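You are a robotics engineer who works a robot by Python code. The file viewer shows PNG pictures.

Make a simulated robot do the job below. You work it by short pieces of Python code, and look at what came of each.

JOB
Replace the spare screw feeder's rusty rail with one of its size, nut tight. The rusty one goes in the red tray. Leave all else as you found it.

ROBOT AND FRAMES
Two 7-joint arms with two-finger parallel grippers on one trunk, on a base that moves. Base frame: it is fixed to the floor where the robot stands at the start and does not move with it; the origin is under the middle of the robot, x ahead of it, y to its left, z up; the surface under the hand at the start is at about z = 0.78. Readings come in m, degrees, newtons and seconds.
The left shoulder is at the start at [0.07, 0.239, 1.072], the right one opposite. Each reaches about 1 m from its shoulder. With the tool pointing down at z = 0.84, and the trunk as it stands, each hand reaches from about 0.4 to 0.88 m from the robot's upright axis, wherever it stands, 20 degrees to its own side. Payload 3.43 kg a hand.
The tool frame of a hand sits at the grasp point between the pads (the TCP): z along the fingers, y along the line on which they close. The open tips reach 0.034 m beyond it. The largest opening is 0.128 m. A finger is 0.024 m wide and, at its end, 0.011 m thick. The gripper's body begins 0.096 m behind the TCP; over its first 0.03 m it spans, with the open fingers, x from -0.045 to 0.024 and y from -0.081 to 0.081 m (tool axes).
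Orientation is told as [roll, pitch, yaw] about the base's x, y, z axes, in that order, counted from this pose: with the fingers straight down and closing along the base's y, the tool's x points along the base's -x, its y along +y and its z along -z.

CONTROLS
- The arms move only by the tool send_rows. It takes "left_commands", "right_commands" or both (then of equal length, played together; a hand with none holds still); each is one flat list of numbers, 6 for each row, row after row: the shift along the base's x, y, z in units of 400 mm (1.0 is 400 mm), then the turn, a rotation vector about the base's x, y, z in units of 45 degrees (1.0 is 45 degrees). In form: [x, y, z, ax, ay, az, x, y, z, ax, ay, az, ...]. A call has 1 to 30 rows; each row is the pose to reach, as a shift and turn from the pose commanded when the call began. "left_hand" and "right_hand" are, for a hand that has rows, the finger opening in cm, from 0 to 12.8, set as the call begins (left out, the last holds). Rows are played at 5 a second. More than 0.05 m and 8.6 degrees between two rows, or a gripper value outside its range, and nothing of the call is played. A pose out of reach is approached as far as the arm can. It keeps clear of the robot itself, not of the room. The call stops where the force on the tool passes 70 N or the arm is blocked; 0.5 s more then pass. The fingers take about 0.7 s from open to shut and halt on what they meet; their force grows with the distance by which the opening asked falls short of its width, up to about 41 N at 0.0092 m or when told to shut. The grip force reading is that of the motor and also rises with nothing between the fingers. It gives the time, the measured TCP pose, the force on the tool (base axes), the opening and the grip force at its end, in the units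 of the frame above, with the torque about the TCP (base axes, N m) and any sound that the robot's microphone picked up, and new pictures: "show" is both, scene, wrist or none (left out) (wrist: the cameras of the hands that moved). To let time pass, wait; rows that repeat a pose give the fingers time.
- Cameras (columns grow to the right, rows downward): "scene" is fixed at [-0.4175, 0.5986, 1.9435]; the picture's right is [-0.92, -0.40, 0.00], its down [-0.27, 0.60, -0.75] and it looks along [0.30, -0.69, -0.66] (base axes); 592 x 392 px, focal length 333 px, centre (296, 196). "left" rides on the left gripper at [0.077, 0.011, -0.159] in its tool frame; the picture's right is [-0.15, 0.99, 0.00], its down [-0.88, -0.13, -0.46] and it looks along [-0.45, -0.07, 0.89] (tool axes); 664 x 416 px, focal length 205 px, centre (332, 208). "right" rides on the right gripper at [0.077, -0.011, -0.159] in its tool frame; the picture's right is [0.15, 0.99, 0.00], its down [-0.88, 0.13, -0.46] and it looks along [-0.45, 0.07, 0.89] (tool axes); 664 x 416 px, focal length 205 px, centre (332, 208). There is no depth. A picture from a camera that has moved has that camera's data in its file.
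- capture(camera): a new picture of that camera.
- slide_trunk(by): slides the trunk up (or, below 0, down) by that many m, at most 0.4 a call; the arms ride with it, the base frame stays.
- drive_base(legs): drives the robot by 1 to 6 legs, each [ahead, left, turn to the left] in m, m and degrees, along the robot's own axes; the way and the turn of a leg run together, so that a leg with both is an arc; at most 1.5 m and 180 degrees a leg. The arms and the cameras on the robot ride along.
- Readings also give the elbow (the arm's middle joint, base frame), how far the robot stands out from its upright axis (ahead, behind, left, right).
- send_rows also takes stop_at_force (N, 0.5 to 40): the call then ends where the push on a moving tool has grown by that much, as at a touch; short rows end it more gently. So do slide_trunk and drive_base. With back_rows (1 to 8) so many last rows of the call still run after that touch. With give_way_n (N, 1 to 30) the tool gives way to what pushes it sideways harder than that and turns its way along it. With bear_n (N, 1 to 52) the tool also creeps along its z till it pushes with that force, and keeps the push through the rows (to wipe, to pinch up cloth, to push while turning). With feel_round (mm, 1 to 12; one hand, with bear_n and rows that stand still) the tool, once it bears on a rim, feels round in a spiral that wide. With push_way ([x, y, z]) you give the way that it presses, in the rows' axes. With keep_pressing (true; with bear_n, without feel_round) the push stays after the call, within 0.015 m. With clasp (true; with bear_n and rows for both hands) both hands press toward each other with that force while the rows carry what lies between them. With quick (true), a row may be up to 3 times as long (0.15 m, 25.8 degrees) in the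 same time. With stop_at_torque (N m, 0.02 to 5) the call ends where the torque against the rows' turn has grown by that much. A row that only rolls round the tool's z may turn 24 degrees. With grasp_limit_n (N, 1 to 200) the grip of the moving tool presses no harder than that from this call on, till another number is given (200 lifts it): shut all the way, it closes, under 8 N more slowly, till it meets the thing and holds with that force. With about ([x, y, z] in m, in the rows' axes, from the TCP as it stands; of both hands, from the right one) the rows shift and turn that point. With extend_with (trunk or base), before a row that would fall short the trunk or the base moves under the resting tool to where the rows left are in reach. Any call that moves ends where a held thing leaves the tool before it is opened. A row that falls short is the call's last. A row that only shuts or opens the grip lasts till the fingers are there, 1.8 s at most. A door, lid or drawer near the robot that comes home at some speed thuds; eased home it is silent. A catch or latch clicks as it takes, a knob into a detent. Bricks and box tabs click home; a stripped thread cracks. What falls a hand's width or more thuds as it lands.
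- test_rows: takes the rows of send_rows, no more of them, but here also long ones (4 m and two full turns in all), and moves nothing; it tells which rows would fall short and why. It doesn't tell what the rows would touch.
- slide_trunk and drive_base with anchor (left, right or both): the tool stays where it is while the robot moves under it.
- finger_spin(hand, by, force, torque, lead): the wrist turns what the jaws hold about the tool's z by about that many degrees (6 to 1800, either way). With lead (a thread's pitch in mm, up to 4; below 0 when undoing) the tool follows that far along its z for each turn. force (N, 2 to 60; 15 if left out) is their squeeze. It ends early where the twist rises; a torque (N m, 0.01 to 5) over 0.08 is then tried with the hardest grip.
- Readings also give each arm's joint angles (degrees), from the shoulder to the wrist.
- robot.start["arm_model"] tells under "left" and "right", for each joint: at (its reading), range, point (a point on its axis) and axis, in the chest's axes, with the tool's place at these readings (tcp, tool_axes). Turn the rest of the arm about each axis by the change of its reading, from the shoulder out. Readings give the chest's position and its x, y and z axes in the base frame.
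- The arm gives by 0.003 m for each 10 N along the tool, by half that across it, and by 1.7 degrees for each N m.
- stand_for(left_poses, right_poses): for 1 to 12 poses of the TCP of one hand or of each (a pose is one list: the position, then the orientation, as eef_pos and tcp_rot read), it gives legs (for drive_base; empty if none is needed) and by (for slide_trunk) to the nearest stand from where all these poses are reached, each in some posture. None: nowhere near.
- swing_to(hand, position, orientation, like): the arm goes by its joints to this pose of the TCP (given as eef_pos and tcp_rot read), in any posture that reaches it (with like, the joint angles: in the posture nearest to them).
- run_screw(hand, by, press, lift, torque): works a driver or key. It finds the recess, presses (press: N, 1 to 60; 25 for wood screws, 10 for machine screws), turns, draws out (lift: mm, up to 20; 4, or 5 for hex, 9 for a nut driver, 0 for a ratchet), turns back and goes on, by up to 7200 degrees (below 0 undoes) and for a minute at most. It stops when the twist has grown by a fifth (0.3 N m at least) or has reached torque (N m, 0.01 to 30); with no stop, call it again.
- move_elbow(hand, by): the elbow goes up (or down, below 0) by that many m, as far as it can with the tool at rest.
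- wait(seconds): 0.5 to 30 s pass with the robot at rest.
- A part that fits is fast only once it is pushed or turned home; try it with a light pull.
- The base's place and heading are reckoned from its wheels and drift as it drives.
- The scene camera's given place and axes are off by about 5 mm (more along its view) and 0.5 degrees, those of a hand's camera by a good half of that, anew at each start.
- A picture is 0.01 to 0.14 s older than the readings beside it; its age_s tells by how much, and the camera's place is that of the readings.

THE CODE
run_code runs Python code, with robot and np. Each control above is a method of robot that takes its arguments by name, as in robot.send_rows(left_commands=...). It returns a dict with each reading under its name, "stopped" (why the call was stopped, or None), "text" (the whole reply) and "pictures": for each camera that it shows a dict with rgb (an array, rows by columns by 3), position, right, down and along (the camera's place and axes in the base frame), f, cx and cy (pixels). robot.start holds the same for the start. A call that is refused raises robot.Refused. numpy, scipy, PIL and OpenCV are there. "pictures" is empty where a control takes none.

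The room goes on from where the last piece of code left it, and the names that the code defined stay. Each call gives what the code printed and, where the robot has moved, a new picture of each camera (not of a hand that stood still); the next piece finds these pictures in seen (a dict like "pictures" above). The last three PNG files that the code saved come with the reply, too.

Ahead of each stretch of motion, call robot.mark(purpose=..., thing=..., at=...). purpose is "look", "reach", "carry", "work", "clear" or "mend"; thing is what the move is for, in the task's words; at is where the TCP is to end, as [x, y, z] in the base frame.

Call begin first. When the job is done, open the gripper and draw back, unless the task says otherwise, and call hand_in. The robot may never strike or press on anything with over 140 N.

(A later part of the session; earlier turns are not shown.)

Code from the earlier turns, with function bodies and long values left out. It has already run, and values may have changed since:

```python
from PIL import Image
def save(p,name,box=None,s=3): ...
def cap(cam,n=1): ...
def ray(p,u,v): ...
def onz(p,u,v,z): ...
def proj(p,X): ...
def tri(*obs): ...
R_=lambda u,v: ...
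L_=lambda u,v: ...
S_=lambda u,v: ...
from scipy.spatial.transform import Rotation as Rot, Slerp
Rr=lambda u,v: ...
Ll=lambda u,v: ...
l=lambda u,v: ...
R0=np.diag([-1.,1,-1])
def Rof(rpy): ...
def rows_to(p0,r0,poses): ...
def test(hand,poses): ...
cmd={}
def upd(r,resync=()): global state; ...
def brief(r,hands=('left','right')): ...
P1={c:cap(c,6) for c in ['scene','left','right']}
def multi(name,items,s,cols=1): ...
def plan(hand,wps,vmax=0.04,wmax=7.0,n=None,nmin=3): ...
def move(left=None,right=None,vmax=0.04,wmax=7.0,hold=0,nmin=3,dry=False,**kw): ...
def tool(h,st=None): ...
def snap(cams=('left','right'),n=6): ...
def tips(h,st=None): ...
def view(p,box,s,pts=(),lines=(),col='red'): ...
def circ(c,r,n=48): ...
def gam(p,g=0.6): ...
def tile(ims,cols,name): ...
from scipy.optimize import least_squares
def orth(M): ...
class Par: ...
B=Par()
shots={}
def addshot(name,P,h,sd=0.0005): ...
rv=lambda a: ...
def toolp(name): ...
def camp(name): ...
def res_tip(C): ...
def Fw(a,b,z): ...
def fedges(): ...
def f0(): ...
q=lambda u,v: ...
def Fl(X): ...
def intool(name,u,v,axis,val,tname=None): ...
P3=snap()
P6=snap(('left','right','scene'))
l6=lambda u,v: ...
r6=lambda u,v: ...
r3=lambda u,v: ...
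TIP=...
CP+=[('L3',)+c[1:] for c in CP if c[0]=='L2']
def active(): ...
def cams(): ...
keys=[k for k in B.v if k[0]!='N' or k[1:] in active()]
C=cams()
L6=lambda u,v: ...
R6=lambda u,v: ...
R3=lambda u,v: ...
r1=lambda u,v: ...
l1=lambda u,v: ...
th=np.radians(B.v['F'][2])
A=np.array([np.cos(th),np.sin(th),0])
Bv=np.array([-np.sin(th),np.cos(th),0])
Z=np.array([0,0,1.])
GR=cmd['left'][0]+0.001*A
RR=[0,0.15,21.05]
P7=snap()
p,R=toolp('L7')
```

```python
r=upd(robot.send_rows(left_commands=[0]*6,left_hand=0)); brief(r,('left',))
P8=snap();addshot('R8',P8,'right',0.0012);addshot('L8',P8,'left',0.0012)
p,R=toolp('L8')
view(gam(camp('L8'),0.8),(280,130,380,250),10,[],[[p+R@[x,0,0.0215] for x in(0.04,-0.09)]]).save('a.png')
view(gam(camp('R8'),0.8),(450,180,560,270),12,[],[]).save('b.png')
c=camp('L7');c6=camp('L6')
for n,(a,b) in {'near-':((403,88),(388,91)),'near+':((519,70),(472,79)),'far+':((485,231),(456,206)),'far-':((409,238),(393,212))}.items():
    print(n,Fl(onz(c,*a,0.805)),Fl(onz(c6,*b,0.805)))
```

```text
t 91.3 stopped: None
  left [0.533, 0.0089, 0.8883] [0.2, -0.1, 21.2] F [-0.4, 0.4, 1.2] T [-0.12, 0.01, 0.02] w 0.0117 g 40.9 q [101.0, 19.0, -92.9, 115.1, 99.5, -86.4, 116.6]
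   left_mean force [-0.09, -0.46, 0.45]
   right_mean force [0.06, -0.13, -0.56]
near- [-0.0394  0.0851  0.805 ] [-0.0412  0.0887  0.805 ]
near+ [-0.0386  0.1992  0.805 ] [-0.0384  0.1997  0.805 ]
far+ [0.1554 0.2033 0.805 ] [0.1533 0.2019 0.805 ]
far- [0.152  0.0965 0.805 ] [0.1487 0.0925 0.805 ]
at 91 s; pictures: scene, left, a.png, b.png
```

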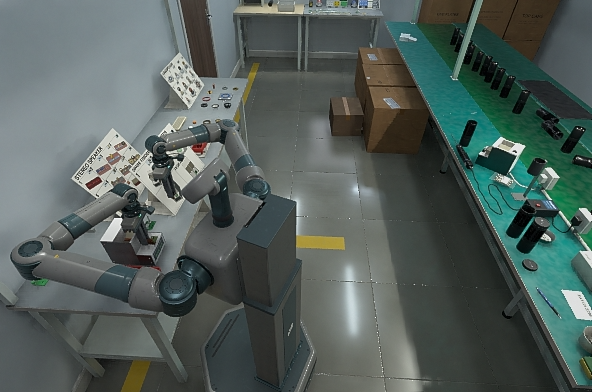

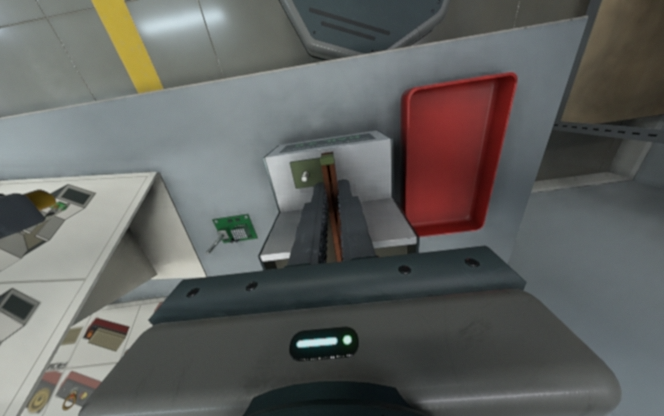

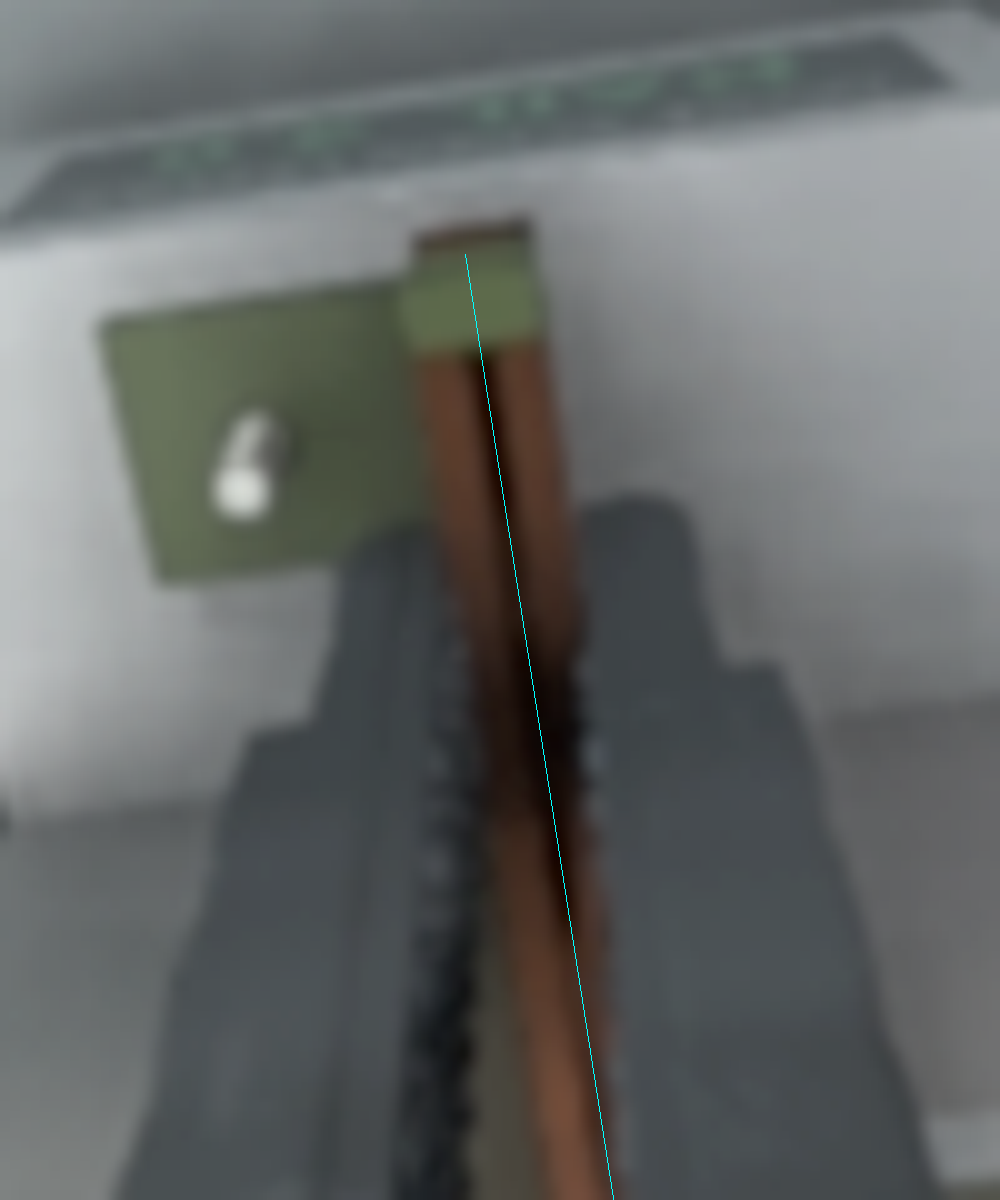

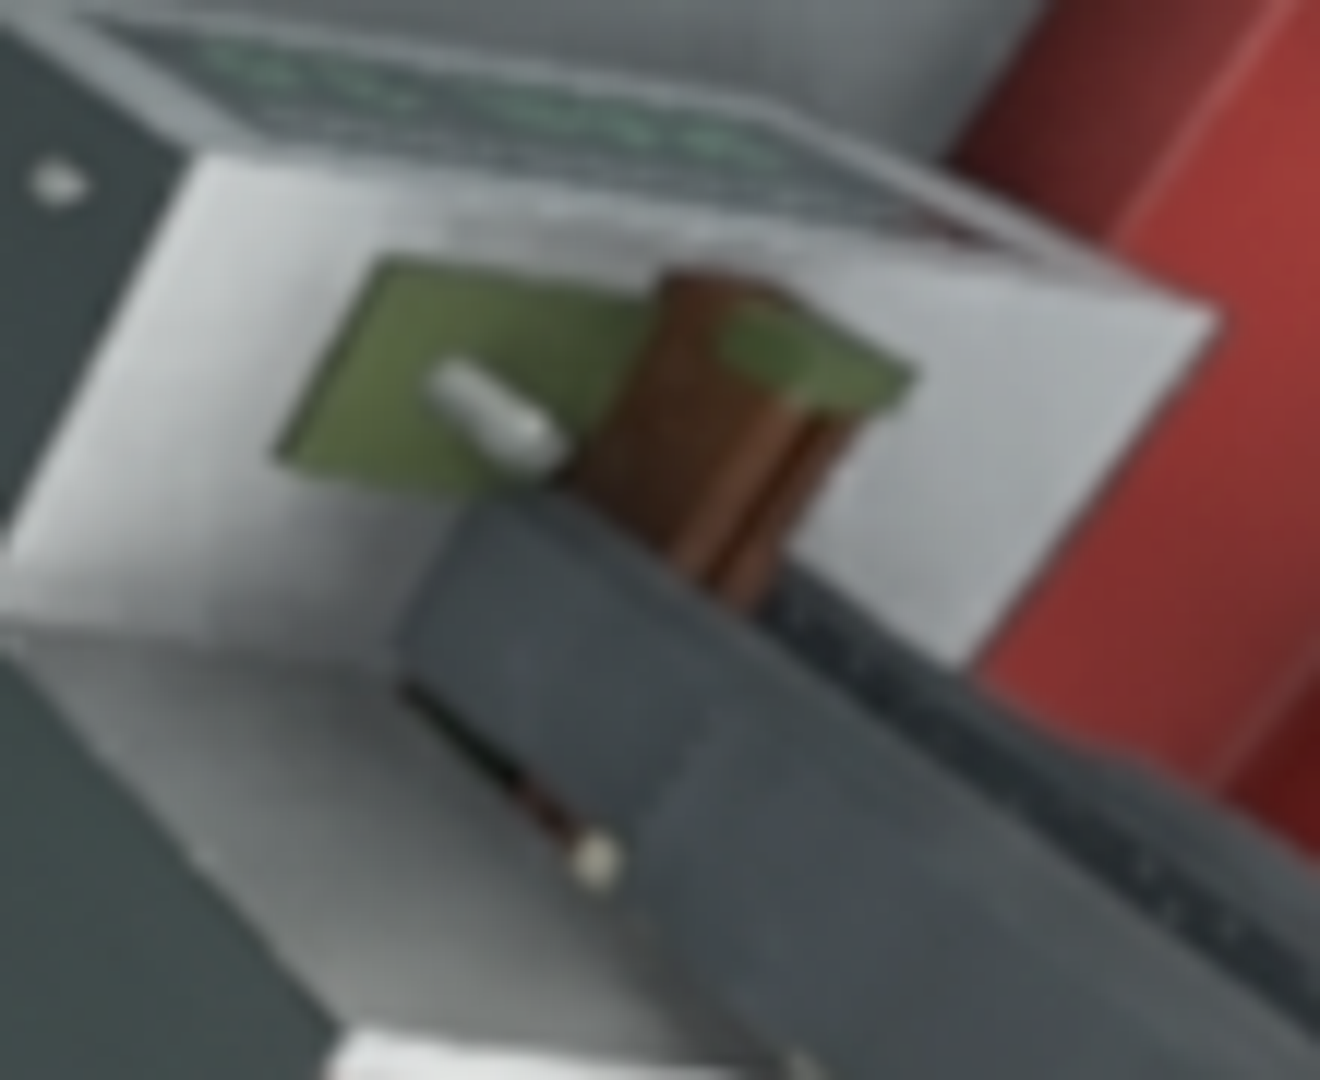

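```python
OFF=np.array([0.0005,-0.0018,0.0])  # model minus command, left hand
TR=Fw(0.033,0.160,0.8255)-OFF
robot.mark(purpose='carry',thing='rusty rail',at=[float(x) for x in TR])
r=move(left=[(GR+0.026*Z,RR)],stop_at_force=7,vmax=0.008)
P9=snap();addshot('R9',P9,'right',0.0012);addshot('L9',P9,'left',0.0012)
p,R=toolp('L9')
view(gam(camp('L9'),0.8),(280,130,380,250),10,[],[[p+R@[x,0,0.0215] for x in(0.04,-0.09)]]).save('a.png')
view(gam(camp('R9'),0.8),(450,180,560,270),12,[],[]).save('b.png')
```

```text
t 93.3 stopped: None
  left [0.5313, 0.01, 0.9151] [0.3, 0.2, 21.1] F [-0.6, -0.8, -1.4] T [0.01, 0.03, -0.03] w 0.0117 g 41.3 q [103.0, 19.1, -91.0, 114.3, 102.5, -88.0, 115.9]
at 93 s; pictures: scene, left, a.png, b.png
```

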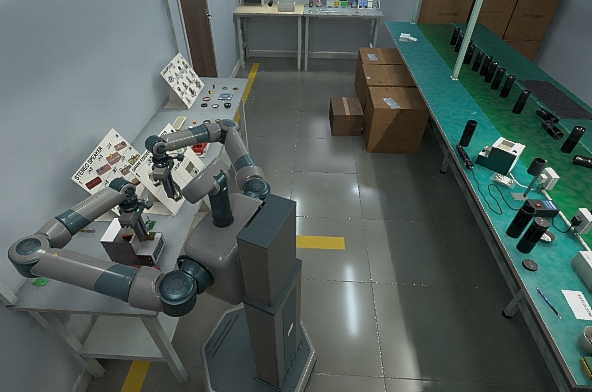

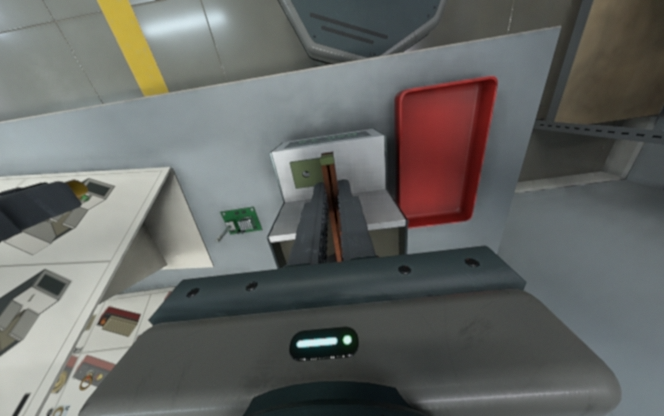

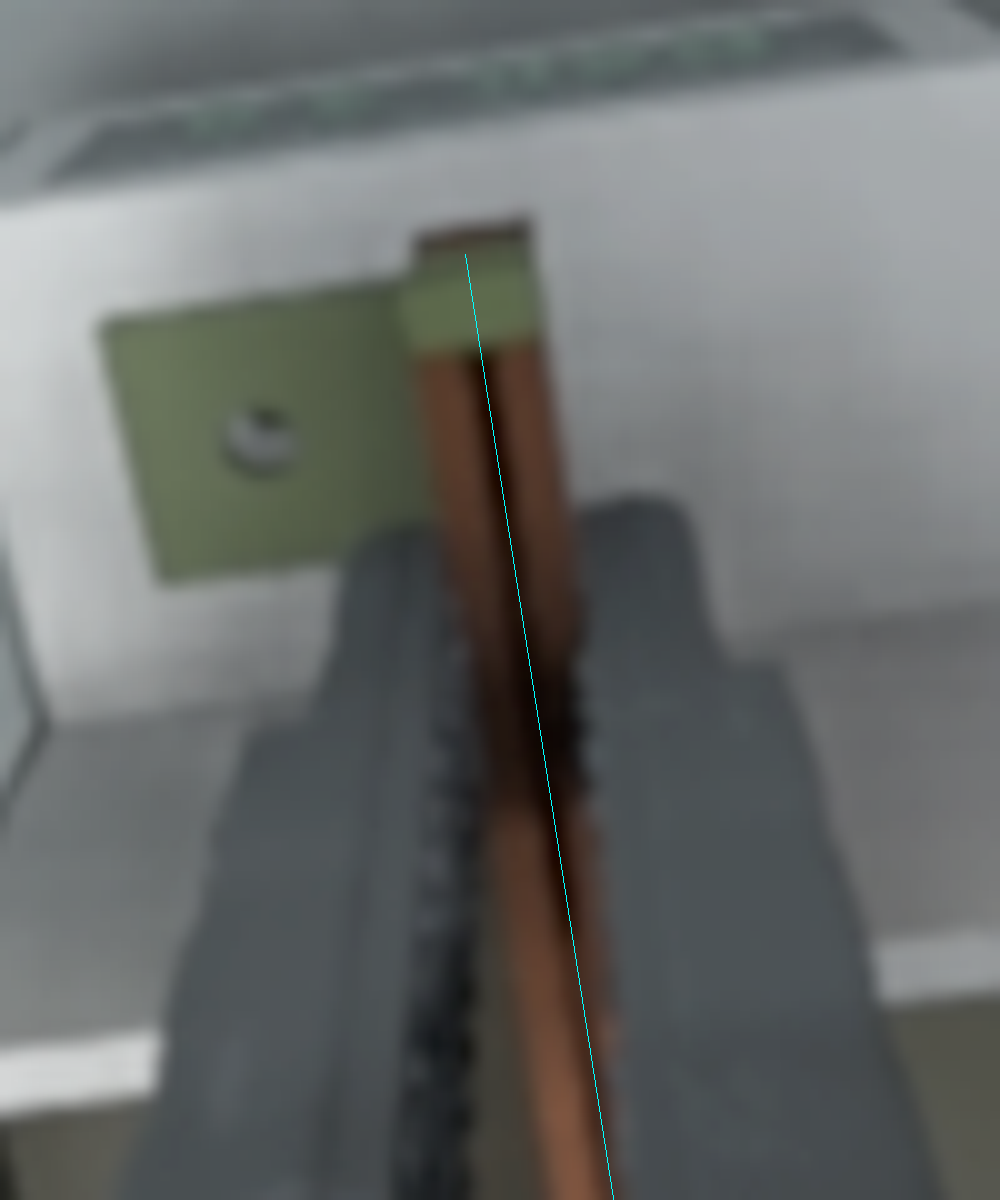

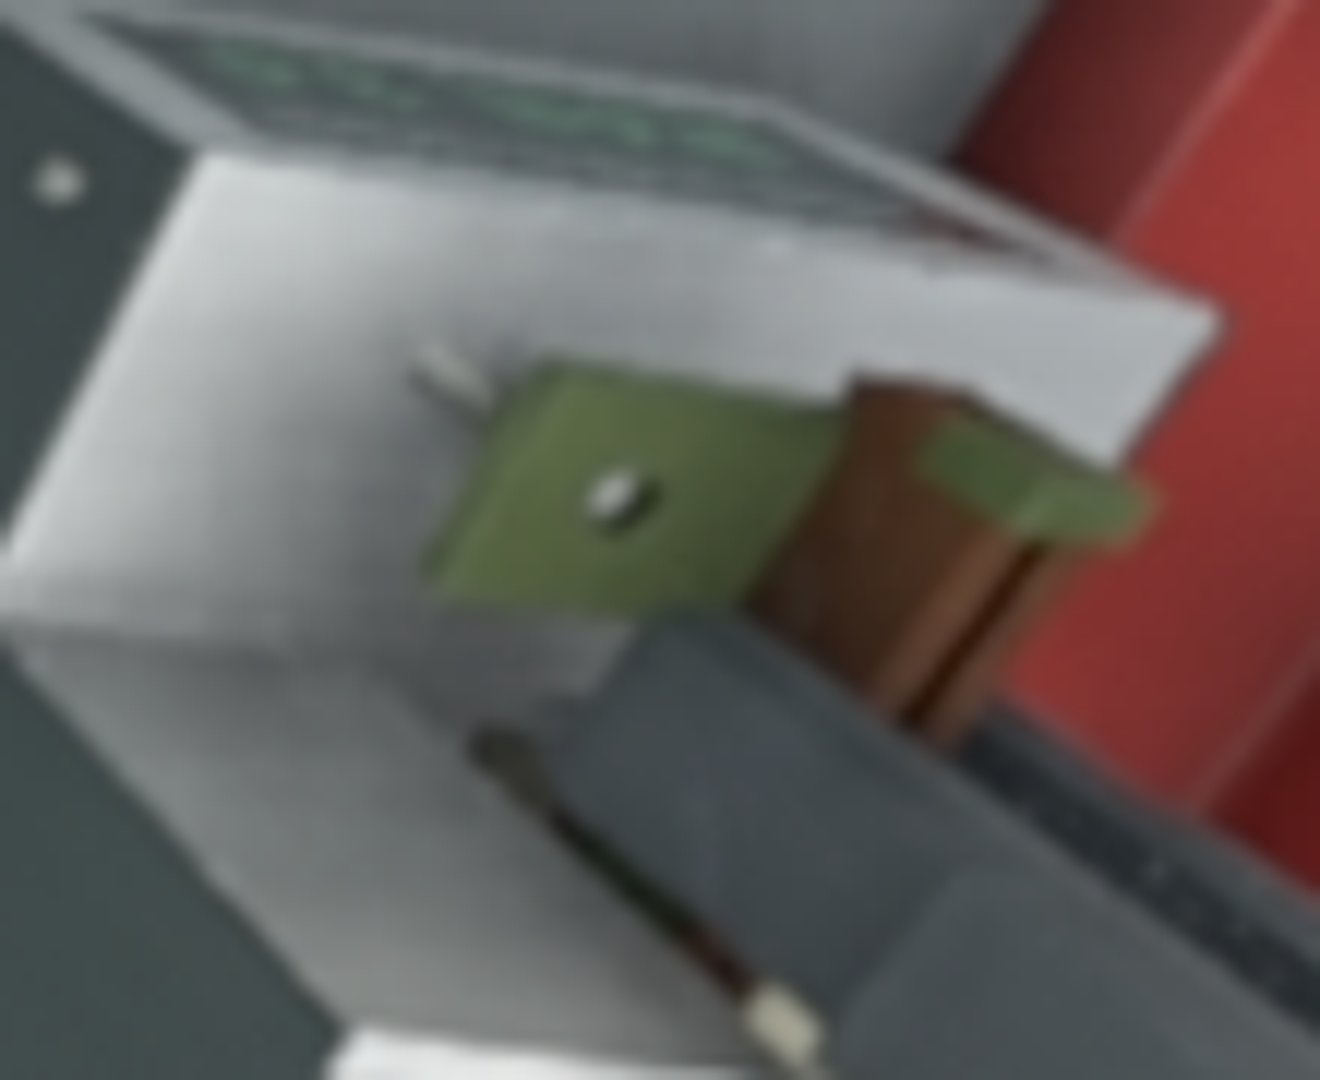

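```python
def FC(a,b,z): return GR+(a-0.042)*A+b*Bv+(z-GR[2])*Z   # feeder coordinates -> left command
wps=[(FC(0.034,0,0.945),RR),(FC(0.031,0.001,0.975),RR),(FC(0.031,0.04,0.99),RR),(FC(0.031,0.12,0.975),RR),(FC(0.031,0.16,0.91),RR),(FC(0.031,0.16,0.833),RR)]
pl=move(left=wps,vmax=0.028,dry=True)
print(np.array([[(p-GR)@A+0.042,(p-GR)@Bv,p[2]] for p,_ in pl['left']]))
r=move(left=wps,vmax=0.028)
if not r['stopped']:
    r=move(left=[(FC(0.031,0.16,0.815),RR)],vmax=0.003,stop_at_force=3)
    print(r['text'])
```

```text
16 every row is in reach
[[ 0.0399 -0.0001  0.9191]
 [ 0.036  -0.0003  0.9341]
 [ 0.0328  0.0004  0.9579]
 [ 0.0301  0.0065  0.9811]
 [ 0.0308  0.0308  0.9891]
 [ 0.031   0.0565  0.9892]
 [ 0.031   0.082   0.9858]
 [ 0.031   0.107   0.9798]
 [ 0.031   0.1299  0.9684]
 [ 0.031   0.1463  0.9486]
 [ 0.031   0.1574  0.9255]
 [ 0.031   0.16    0.9   ]
 [ 0.031   0.16    0.8742]
 [ 0.031   0.16    0.8519]
 [ 0.031   0.16    0.8382]
 [ 0.031   0.16    0.833 ]]
t 96.9 stopped: None
  left [0.4637, 0.1571, 0.8357] [0.2, 0.2, 21.1] F [0.3, 0.3, -2.8] T [-0.01, 0.03, -0.05] w 0.0117 g 40.7 q [95.6, 40.8, -95.0, 137.2, 91.9, -86.0, 117.2]
t 99.0 stopped: stopped in row 8 (left hand): the force on the tool changed by as much as was asked; the commanded pose now lies on the row's line, as far along as the tool got
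  left [0.4641, 0.1566, 0.8244] [0.1, 0.0, 21.0] F [-0.3, -0.1, -0.2] T [0.02, -0.04, -0.03] w 0.0117 g 41.1 q [94.3, 40.6, -95.8, 137.2, 89.9, -85.7, 117.4]
time_s: 99.0
left_eef_pos: [0.4641, 0.1566, 0.8244]
left_tcp_rot: [0.1, 0.0, 21.0]
left_ft_force: [-0.3, -0.1, -0.2]
left_ft_torque: [0.02, -0.04, -0.03]
left_width: 0.0117
left_grasp_force: 41.1
left_joint angles: [94.3, 40.6, -95.8, 137.2, 89.9, -85.7, 117.4]
left_elbow: [0.4653, 0.4943, 1.0872]
right_eef_pos: [0.5765, -0.2308, 0.9464]
right_tcp_rot: [-0.6, -0.4, 21.4]
right_ft_force: [-0.1, -0.1, -0.2]
right_ft_torque: [0.0, -0.02, -0.04]
right_width: 0.0244
right_grasp_force: 39.9
right_joint angles: [99.2, 46.9, -82.3, 116.1, -78.8, 100.2, -130.9]
right_elbow: [0.4307, -0.5287, 1.118]
left joints allow a turn about the tool's z of: [290.0, -50.0]
trunk travel left (down, up): [-0.545, 0.395]
robot x, y, heading: [0.0494, 0.0012, -0.1]
stands out: [0.576, 0.299, 0.565, 0.604]
chest position: [0.0541, -0.001, 1.0646]
chest axes: [[1.0, -0.0001, -0.004], [0.0001, 1.0, 0.0003], [0.004, -0.0003, 1.0]]
stopped in row 8 (left hand): the force on the tool changed by as much as was asked; the commanded pose now lies on the row's line, as far along as the tool got
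at 99 s; pictures: scene, left
```

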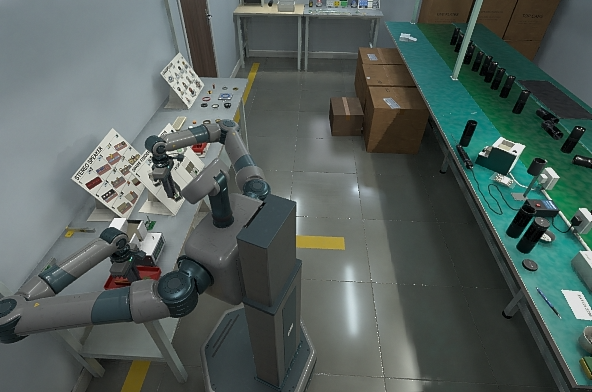

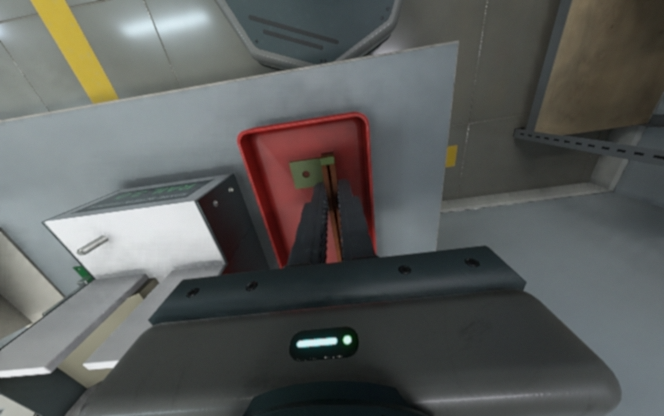

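```python
c=camp('L0')
for uv in [(970,348),(1250,205),(1480,85)]:
    X=onz(c,uv[0]/2.4,uv[1]/2.4,0);print('skirting foot',X,X@A)
c=camp('R0')
for uv in [(1350,648),(1590,790)]:
    X=onz(c,uv[0]/2.4,uv[1]/2.4,0);print('R0 bar',X,X@A)
for uv in [(400+1000/10,240+470/10),(400+1400/10,240+440/10)]:
    X=onz(c,*uv,0.778);print('back edge?',X,X@A)
print('rail u',np.array([0.8546,0.2908,0])@A)
P10=snap(('scene','left'))
view(gam(P10['scene'],0.8),(0,180,180,392),6).save('a.png')
view(gam(P6['scene'],0.8),(0,180,180,392),6).save('b.png')
im=np.array(view(P1['right'],(420,150,664,416),5)).astype(float)
Image.fromarray(np.clip((im-70)*3,0,255).astype(np.uint8)).save('c.png')
```

```text
skirting foot [0.7979 0.5897 0.    ] 0.9557653852190604
skirting foot [0.594  1.1496 0.    ] 0.9649042834288208
skirting foot [0.4541 1.5208 0.    ] 0.9666149123108128
R0 bar [1.4002 1.6536 0.    ] 1.8978688950639322
R0 bar [1.9155 3.0039 0.    ] 2.860891110998302
back edge? [0.918  0.2823 0.778 ] 0.958343821015611
back edge? [0.8923 0.381  0.778 ] 0.9695541004550886
rail u 0.9021138675811664
at 99 s; pictures: a.png, b.png, c.png
```

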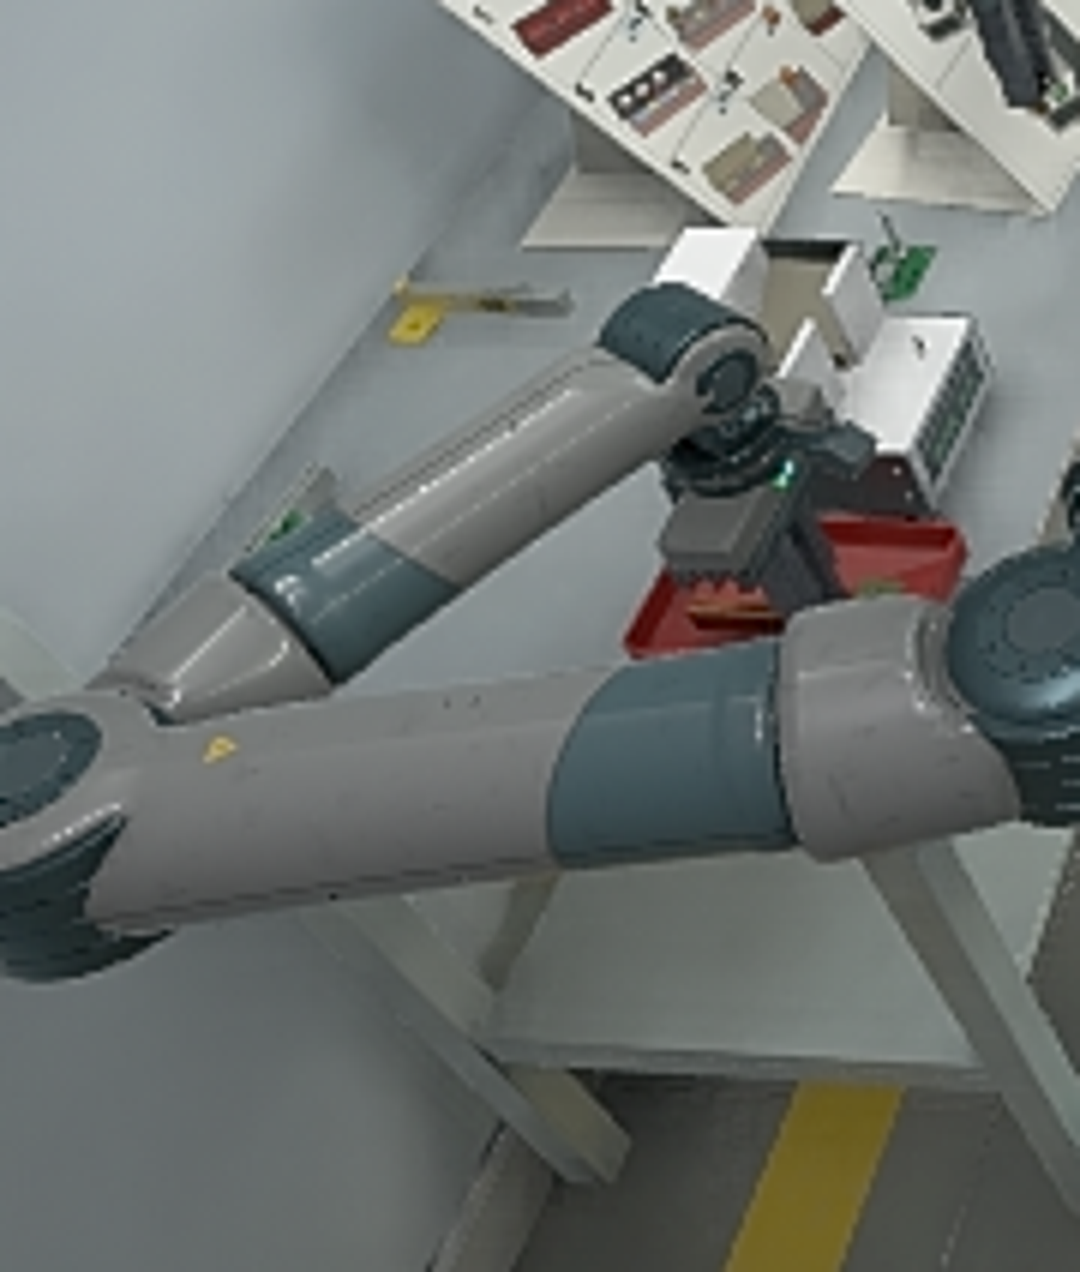

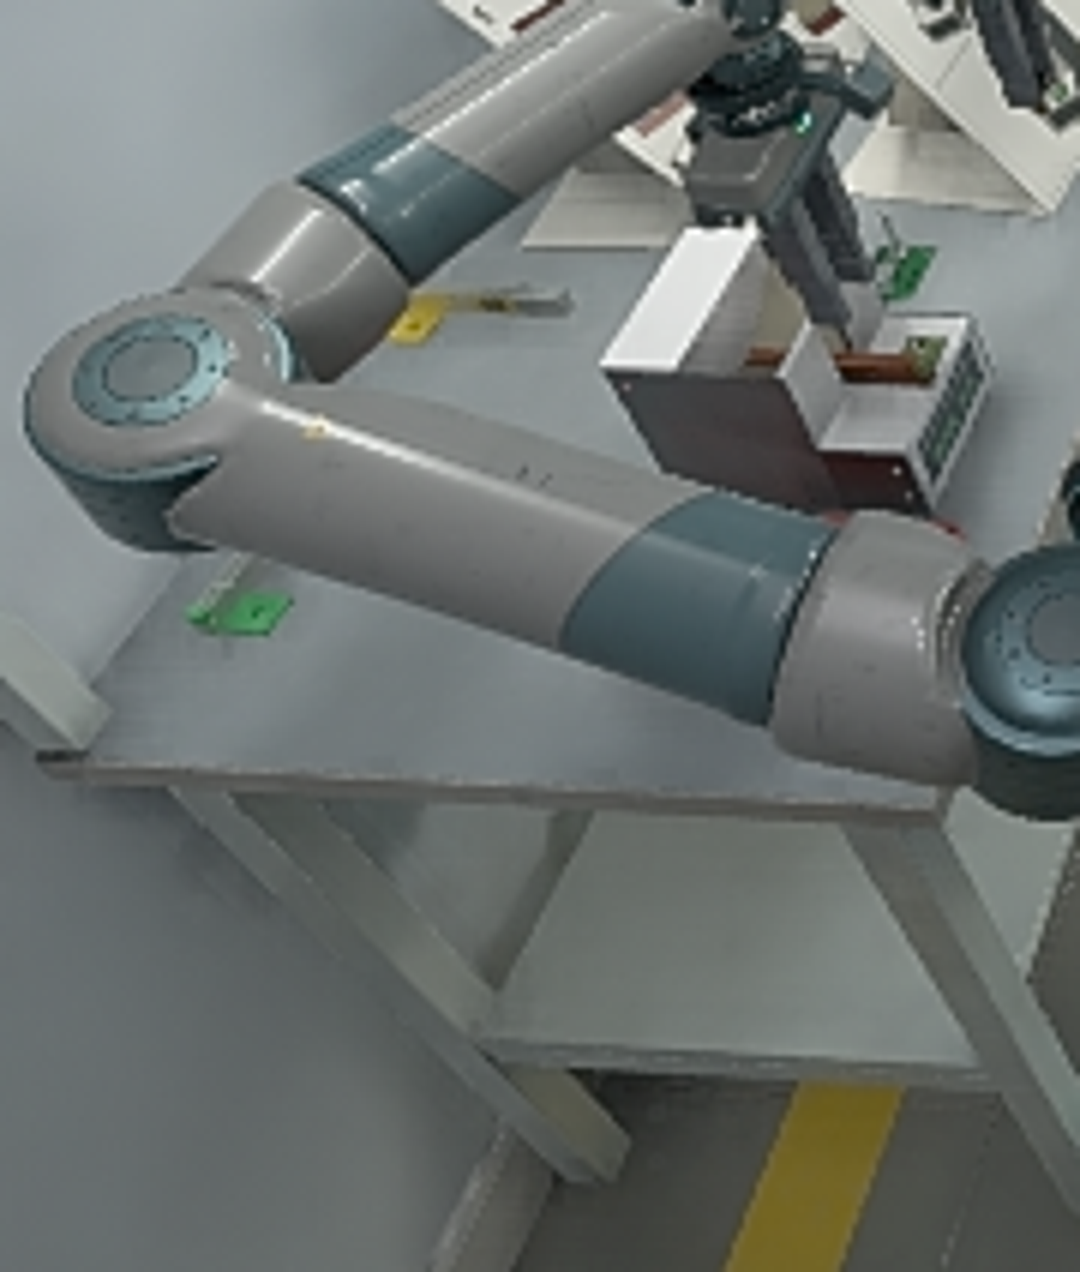

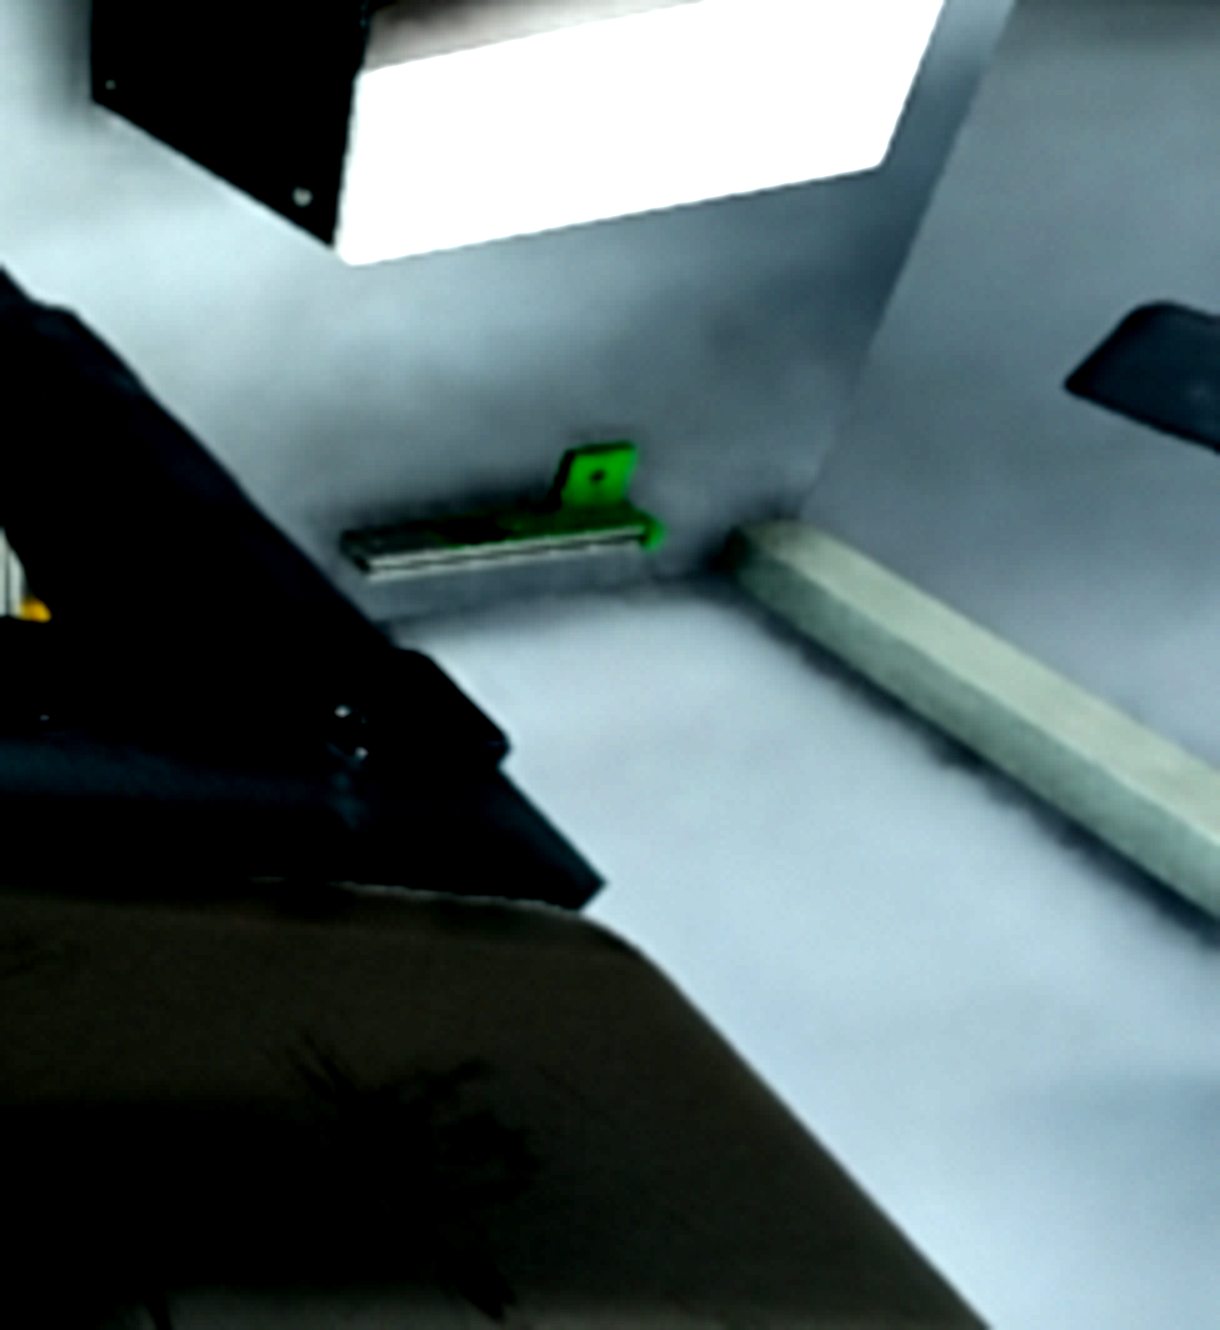

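```python
UV=lambda X:np.array([X@A,X@Bv,X[2]])
addshot('L10',P10,'left',0.0012)
# calibrate the scene camera on known points
sc=P6['scene'];s6=lambda u,v:(u/6,180+v/6)
E=fedges()
known=[(E['bb'][1],s6(601,366)),(E['bf'][1],s6(678,371)),(E['bb'][0],s6(685,228)),(E['deckfront'][0],s6(971,318)),(E['deckfront'][1],s6(909,453)),(E['wd+'][1],s6(818,447)),(np.array([0.8258,0.3027,0.781]),s6(255,611)),(np.array([0.8435,0.3244,0.799]),s6(196,615)),(np.array([0.883,0.205,0.7968]),s6(320,465))]
def adj(p,x):
    q=dict(p);R=rv(x[3:]);q['position']=p['position']+x[:3]
    for k in('right','down','along'):q[k]=R@p[k]
    return q
o=least_squares(lambda x:np.r_[np.concatenate([(proj(adj(sc,x),X)-uv)/0.4 for X,uv in known]),x[:3]/0.006,x[3:]/0.5],np.zeros(6));print(o.x,o.fun.round(1));SX=o.x
sc=adj(sc,SX)
for n,uv in {'back-left corner':(38,757),'front-left':(950,790),'post front-left':(83,752),'post front-right':(109,712),'post back-left':(40,750),'junction':(150,610)}.items(): print(n,UV(onz(sc,*s6(*uv),0.778)))
for uv in [(240,487),(380,312),(530,130)]: print('junction',UV(onz(sc,*s6(*uv),0.778)))
c=camp('R1')
for n,uv in {'post fl':(797,519),'post fr':(740,527),'post br':(722,568),'j1':(650,590),'j2':(450,622)}.items(): print(n,UV(onz(c,420+uv[0]/5,150+uv[1]/5,0.778)))
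print(UV(tri((c,420+797/5,150+519/5),(sc,)+s6(83,752))[0]),UV(tri((c,420+740/5,150+527/5),(sc,)+s6(109,712))[0]))
for uv in [(146,318),(178,279),(486,246),(525,283),(620,390),(85,405),(530,292)]: print(uv,intool('L8',*uv,0,0.024),intool('L8',*uv,0,0.018))
view(gam(P1['left'],0.8),(390,0,664,160),5.5).save('a.png')
im=np.array(view(P3['right'],(500,110,664,340),6)).astype(float)
Image.fromarray(np.clip((im-70)*2.5,0,255).astype(np.uint8)).save('b.png')
view(gam(P10['scene'],0.7),(90,130,200,310),7).save('c.png')
```

```text
[ 0.0057  0.0016 -0.0029  0.0363  0.5241  0.1705] [-0.5 -0.2 -0.9 -0.7  1.4  0.2 -0.3  0.1 -1.1 -0.3  0.2  0.5  1.3  1.1 -0.1 -0.4 -0.2 -0.2  1.   0.3 -0.5  0.1  1.   0.3]
back-left corner [0.955  0.0967 0.778 ]
front-left [0.3723 0.0855 0.778 ]
post front-left [0.9292 0.0917 0.778 ]
post front-right [0.9319 0.0634 0.778 ]
post back-left [0.9572 0.092  0.778 ]
junction [ 0.9562 -0.0122  0.778 ]
junction [ 0.9598 -0.1145  0.778 ]
junction [ 0.9567 -0.2825  0.778 ]
junction [ 0.949  -0.4921  0.778 ]
post fl [0.9292 0.0898 0.778 ]
post fr [0.9286 0.0644 0.778 ]
post br [0.9548 0.0631 0.778 ]
j1 [0.9626 0.0318 0.778 ]
j2 [ 0.9639 -0.0628  0.778 ]
[0.9302 0.0912 0.777 ] [0.9295 0.0644 0.7788]
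(146, 318) [ 0.024  -0.0618 -0.1142] [ 0.018  -0.0697 -0.1092]
(178, 279) [ 0.024  -0.0627 -0.0965] [ 0.018  -0.0706 -0.0897]
(486, 246) [ 0.024   0.0609 -0.0974] [ 0.018   0.0664 -0.0907]
(525, 283) [ 0.024   0.0607 -0.1152] [ 0.018   0.0661 -0.1104]
(620, 390) [ 0.024   0.0574 -0.1407] [ 0.018   0.0625 -0.1387]
(85, 405) [ 0.024  -0.0578 -0.1371] [ 0.018  -0.0651 -0.1347]
(530, 292) [ 0.024   0.0595 -0.1184] [ 0.018   0.0648 -0.1139]
at 99 s; pictures: a.png, b.png, c.png
```

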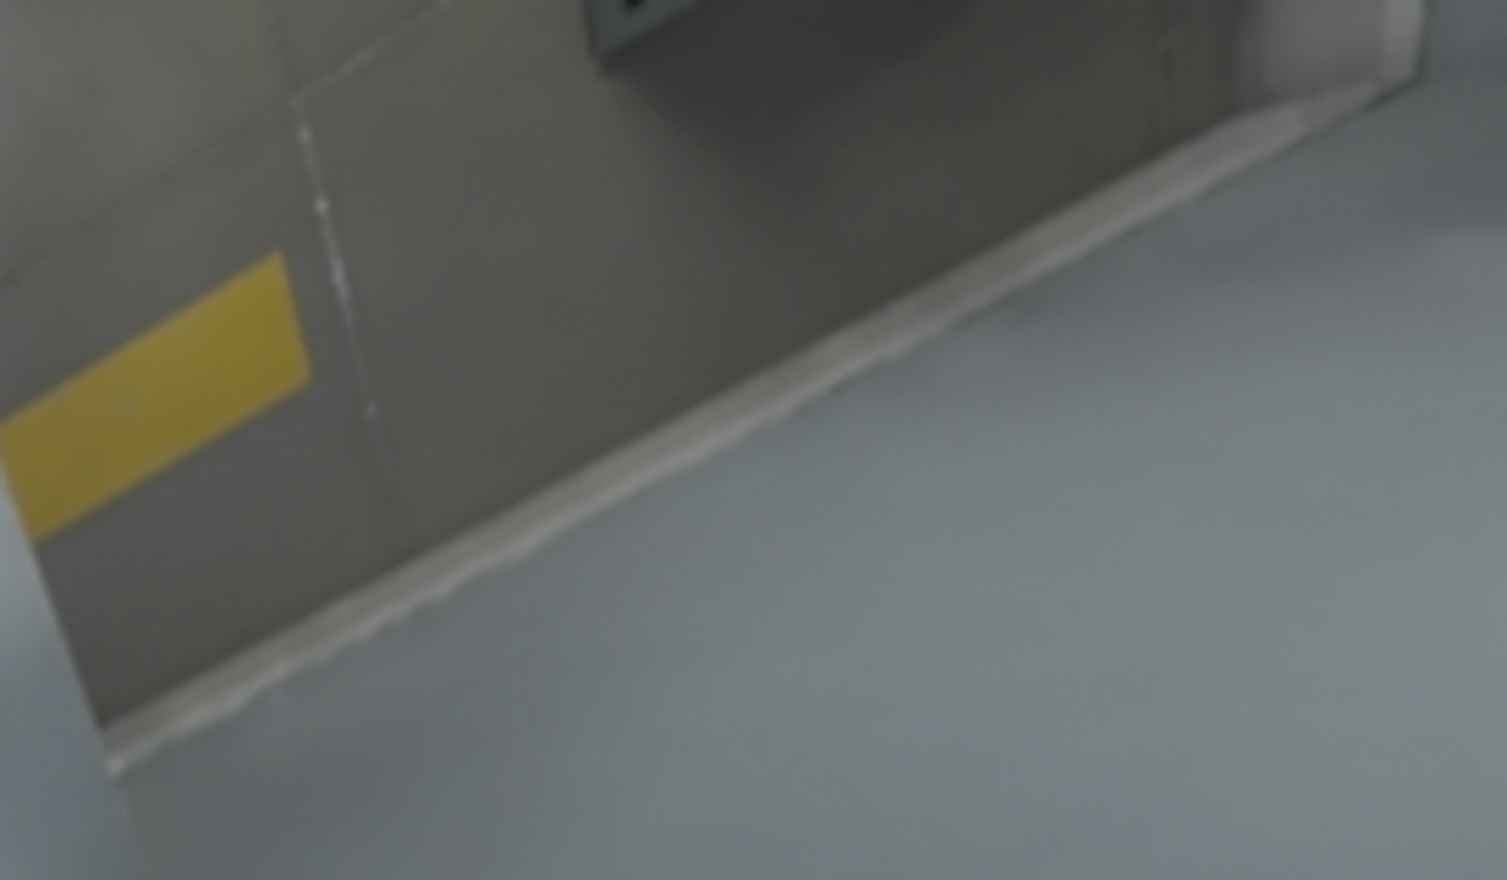

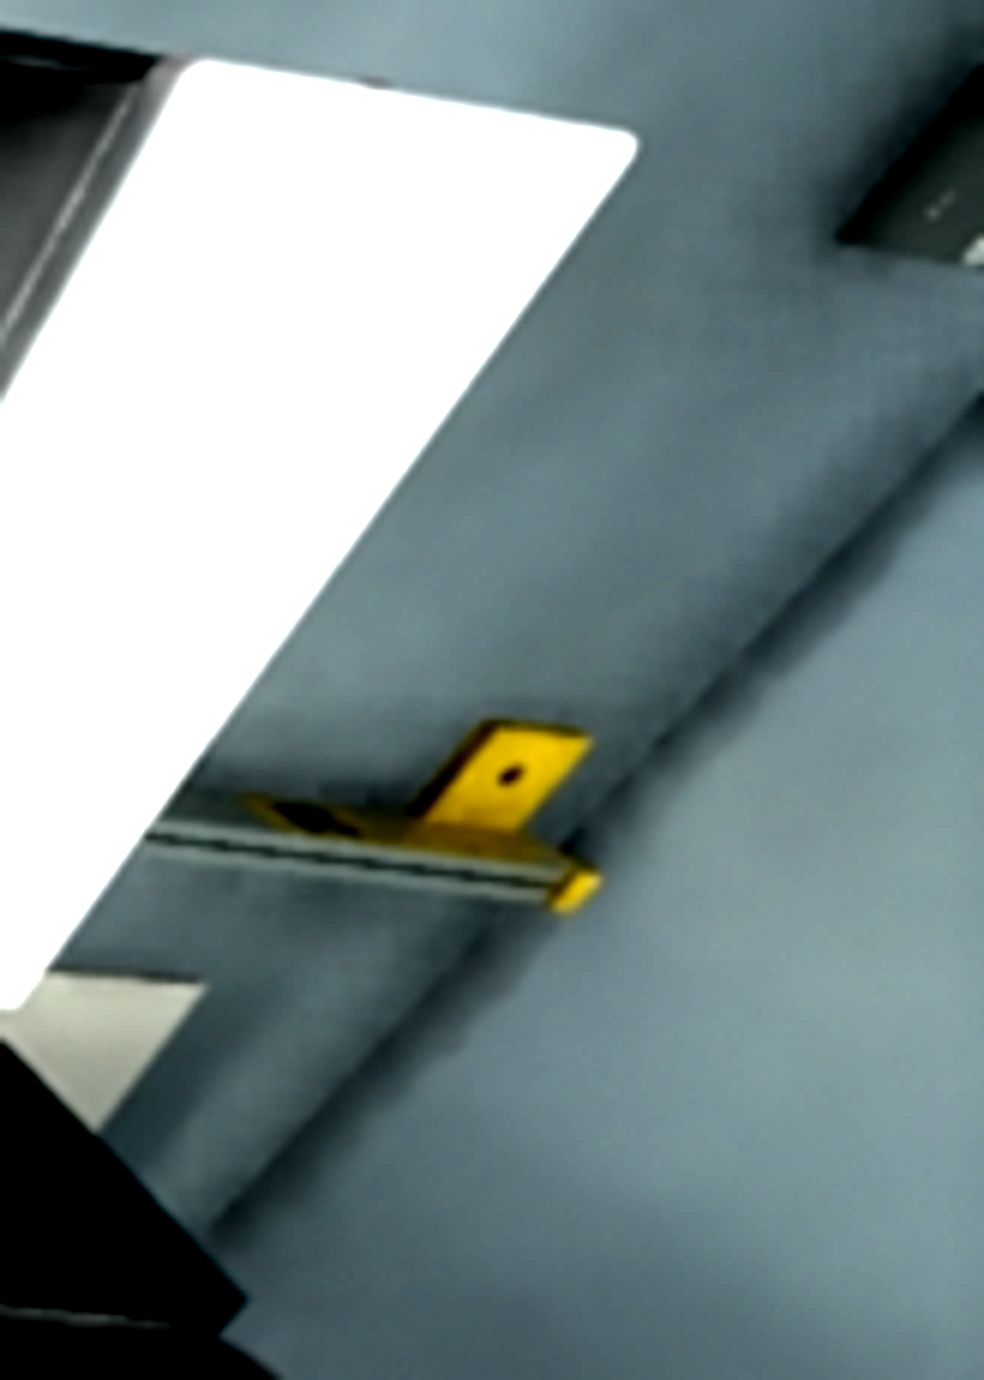

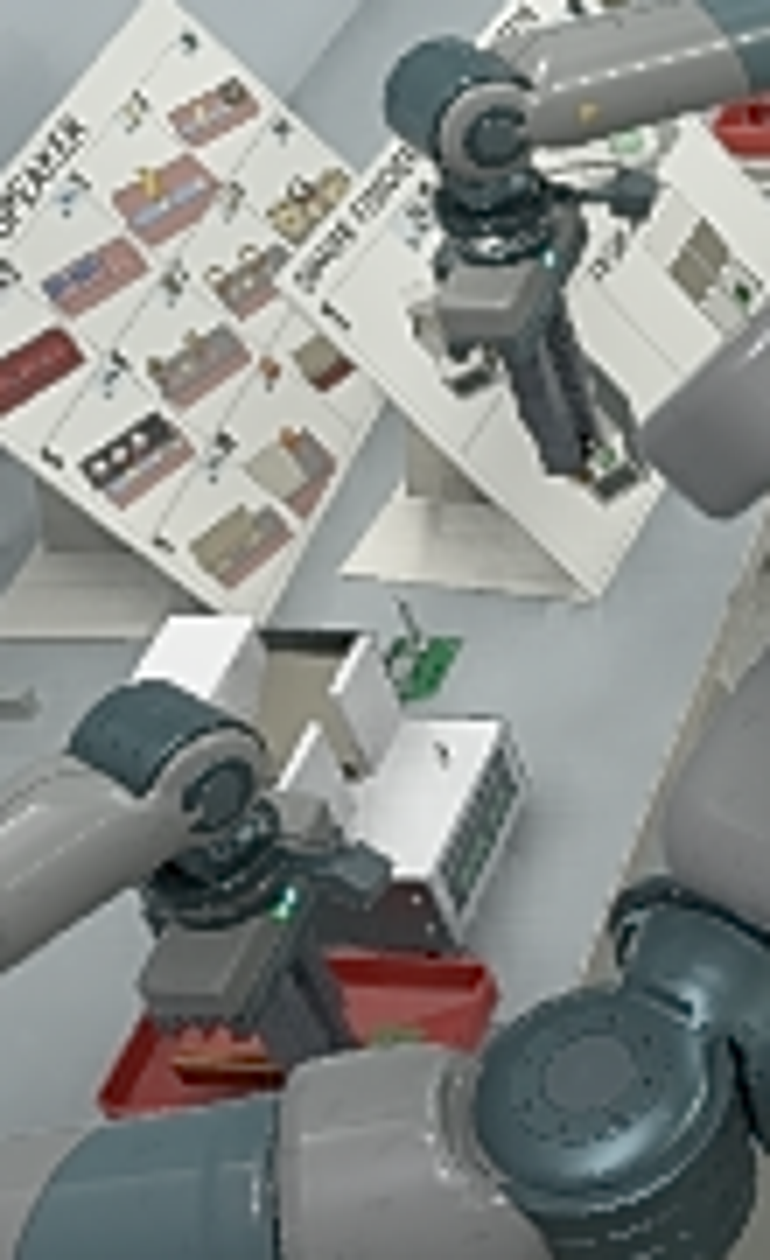

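```python
c=camp('L1');q=lambda u,v:(390+u/5.5,v/5.5)
foot=onz(c,*q(1232,112),0);print('foot',UV(foot))
for z in (0.08,0.09,0.1,0.11,0.12): print(z,UV(onz(c,*q(1380,82),z)),UV(onz(c,*q(1420,78),z)),[UV(onz(c,*q(*uv),z))[0].round(4) for uv in [(115,776),(650,484),(1100,246)]])
print([UV(onz(c,*q(*uv),0)).round(4) for uv in [(103,728),(620,447),(1050,210)]])
def tbox(name,x0,x1,y0,y1,z0,z1):
    p,R=toolp(name);V=lambda x,y,z:p+R@[x,y,z]
    return [[V(x0,y0,z),V(x1,y0,z),V(x1,y1,z),V(x0,y1,z),V(x0,y0,z)] for z in(z0,z1)]+[[V(x,y,z0),V(x,y,z1)] for x in(x0,x1) for y in(y0,y1)]
ims=[]
for P,n in ((P10,'L10'),(P6,'L6'),(P6,'R6'),(P1,'R1')):
    s=gam(adj(P['scene'],SX),0.65);p,R=toolp(n);u,v=proj(s,p+R@[0,0,-0.12]).astype(int)
    ims.append(view(s,(u-32,v-32,u+32,v+32),12,[camp(n)['position'],p+R@[0,0,0.034],p+R@[0,0,-0.236]],tbox(n,-0.045,0.024,-0.065,0.065,-0.096,-0.145)))
tile(ims,2,'a.png')
```

```text
foot [0.9477 1.2314 0.    ]
0.08 [0.9587 1.2406 0.08  ] [0.9703 1.2658 0.08  ] [np.float64(0.9764), np.float64(0.9691), np.float64(0.9693)]
0.09 [0.9557 1.2291 0.09  ] [0.9672 1.2542 0.09  ] [np.float64(0.9732), np.float64(0.9659), np.float64(0.9662)]
0.1 [0.9527 1.2177 0.1   ] [0.964  1.2425 0.1   ] [np.float64(0.97), np.float64(0.9628), np.float64(0.963)]
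0.11 [0.9496 1.2063 0.11  ] [0.9609 1.2309 0.11  ] [np.float64(0.9668), np.float64(0.9597), np.float64(0.9599)]
0.12 [0.9466 1.1949 0.12  ] [0.9577 1.2192 0.12  ] [np.float64(0.9636), np.float64(0.9566), np.float64(0.9568)]
[array([0.9531, 0.295 , 0.    ]), array([0.9512, 0.7727, 0.    ]), array([0.9475, 1.1052, 0.    ])]
at 99 s; pictures: a.png
```

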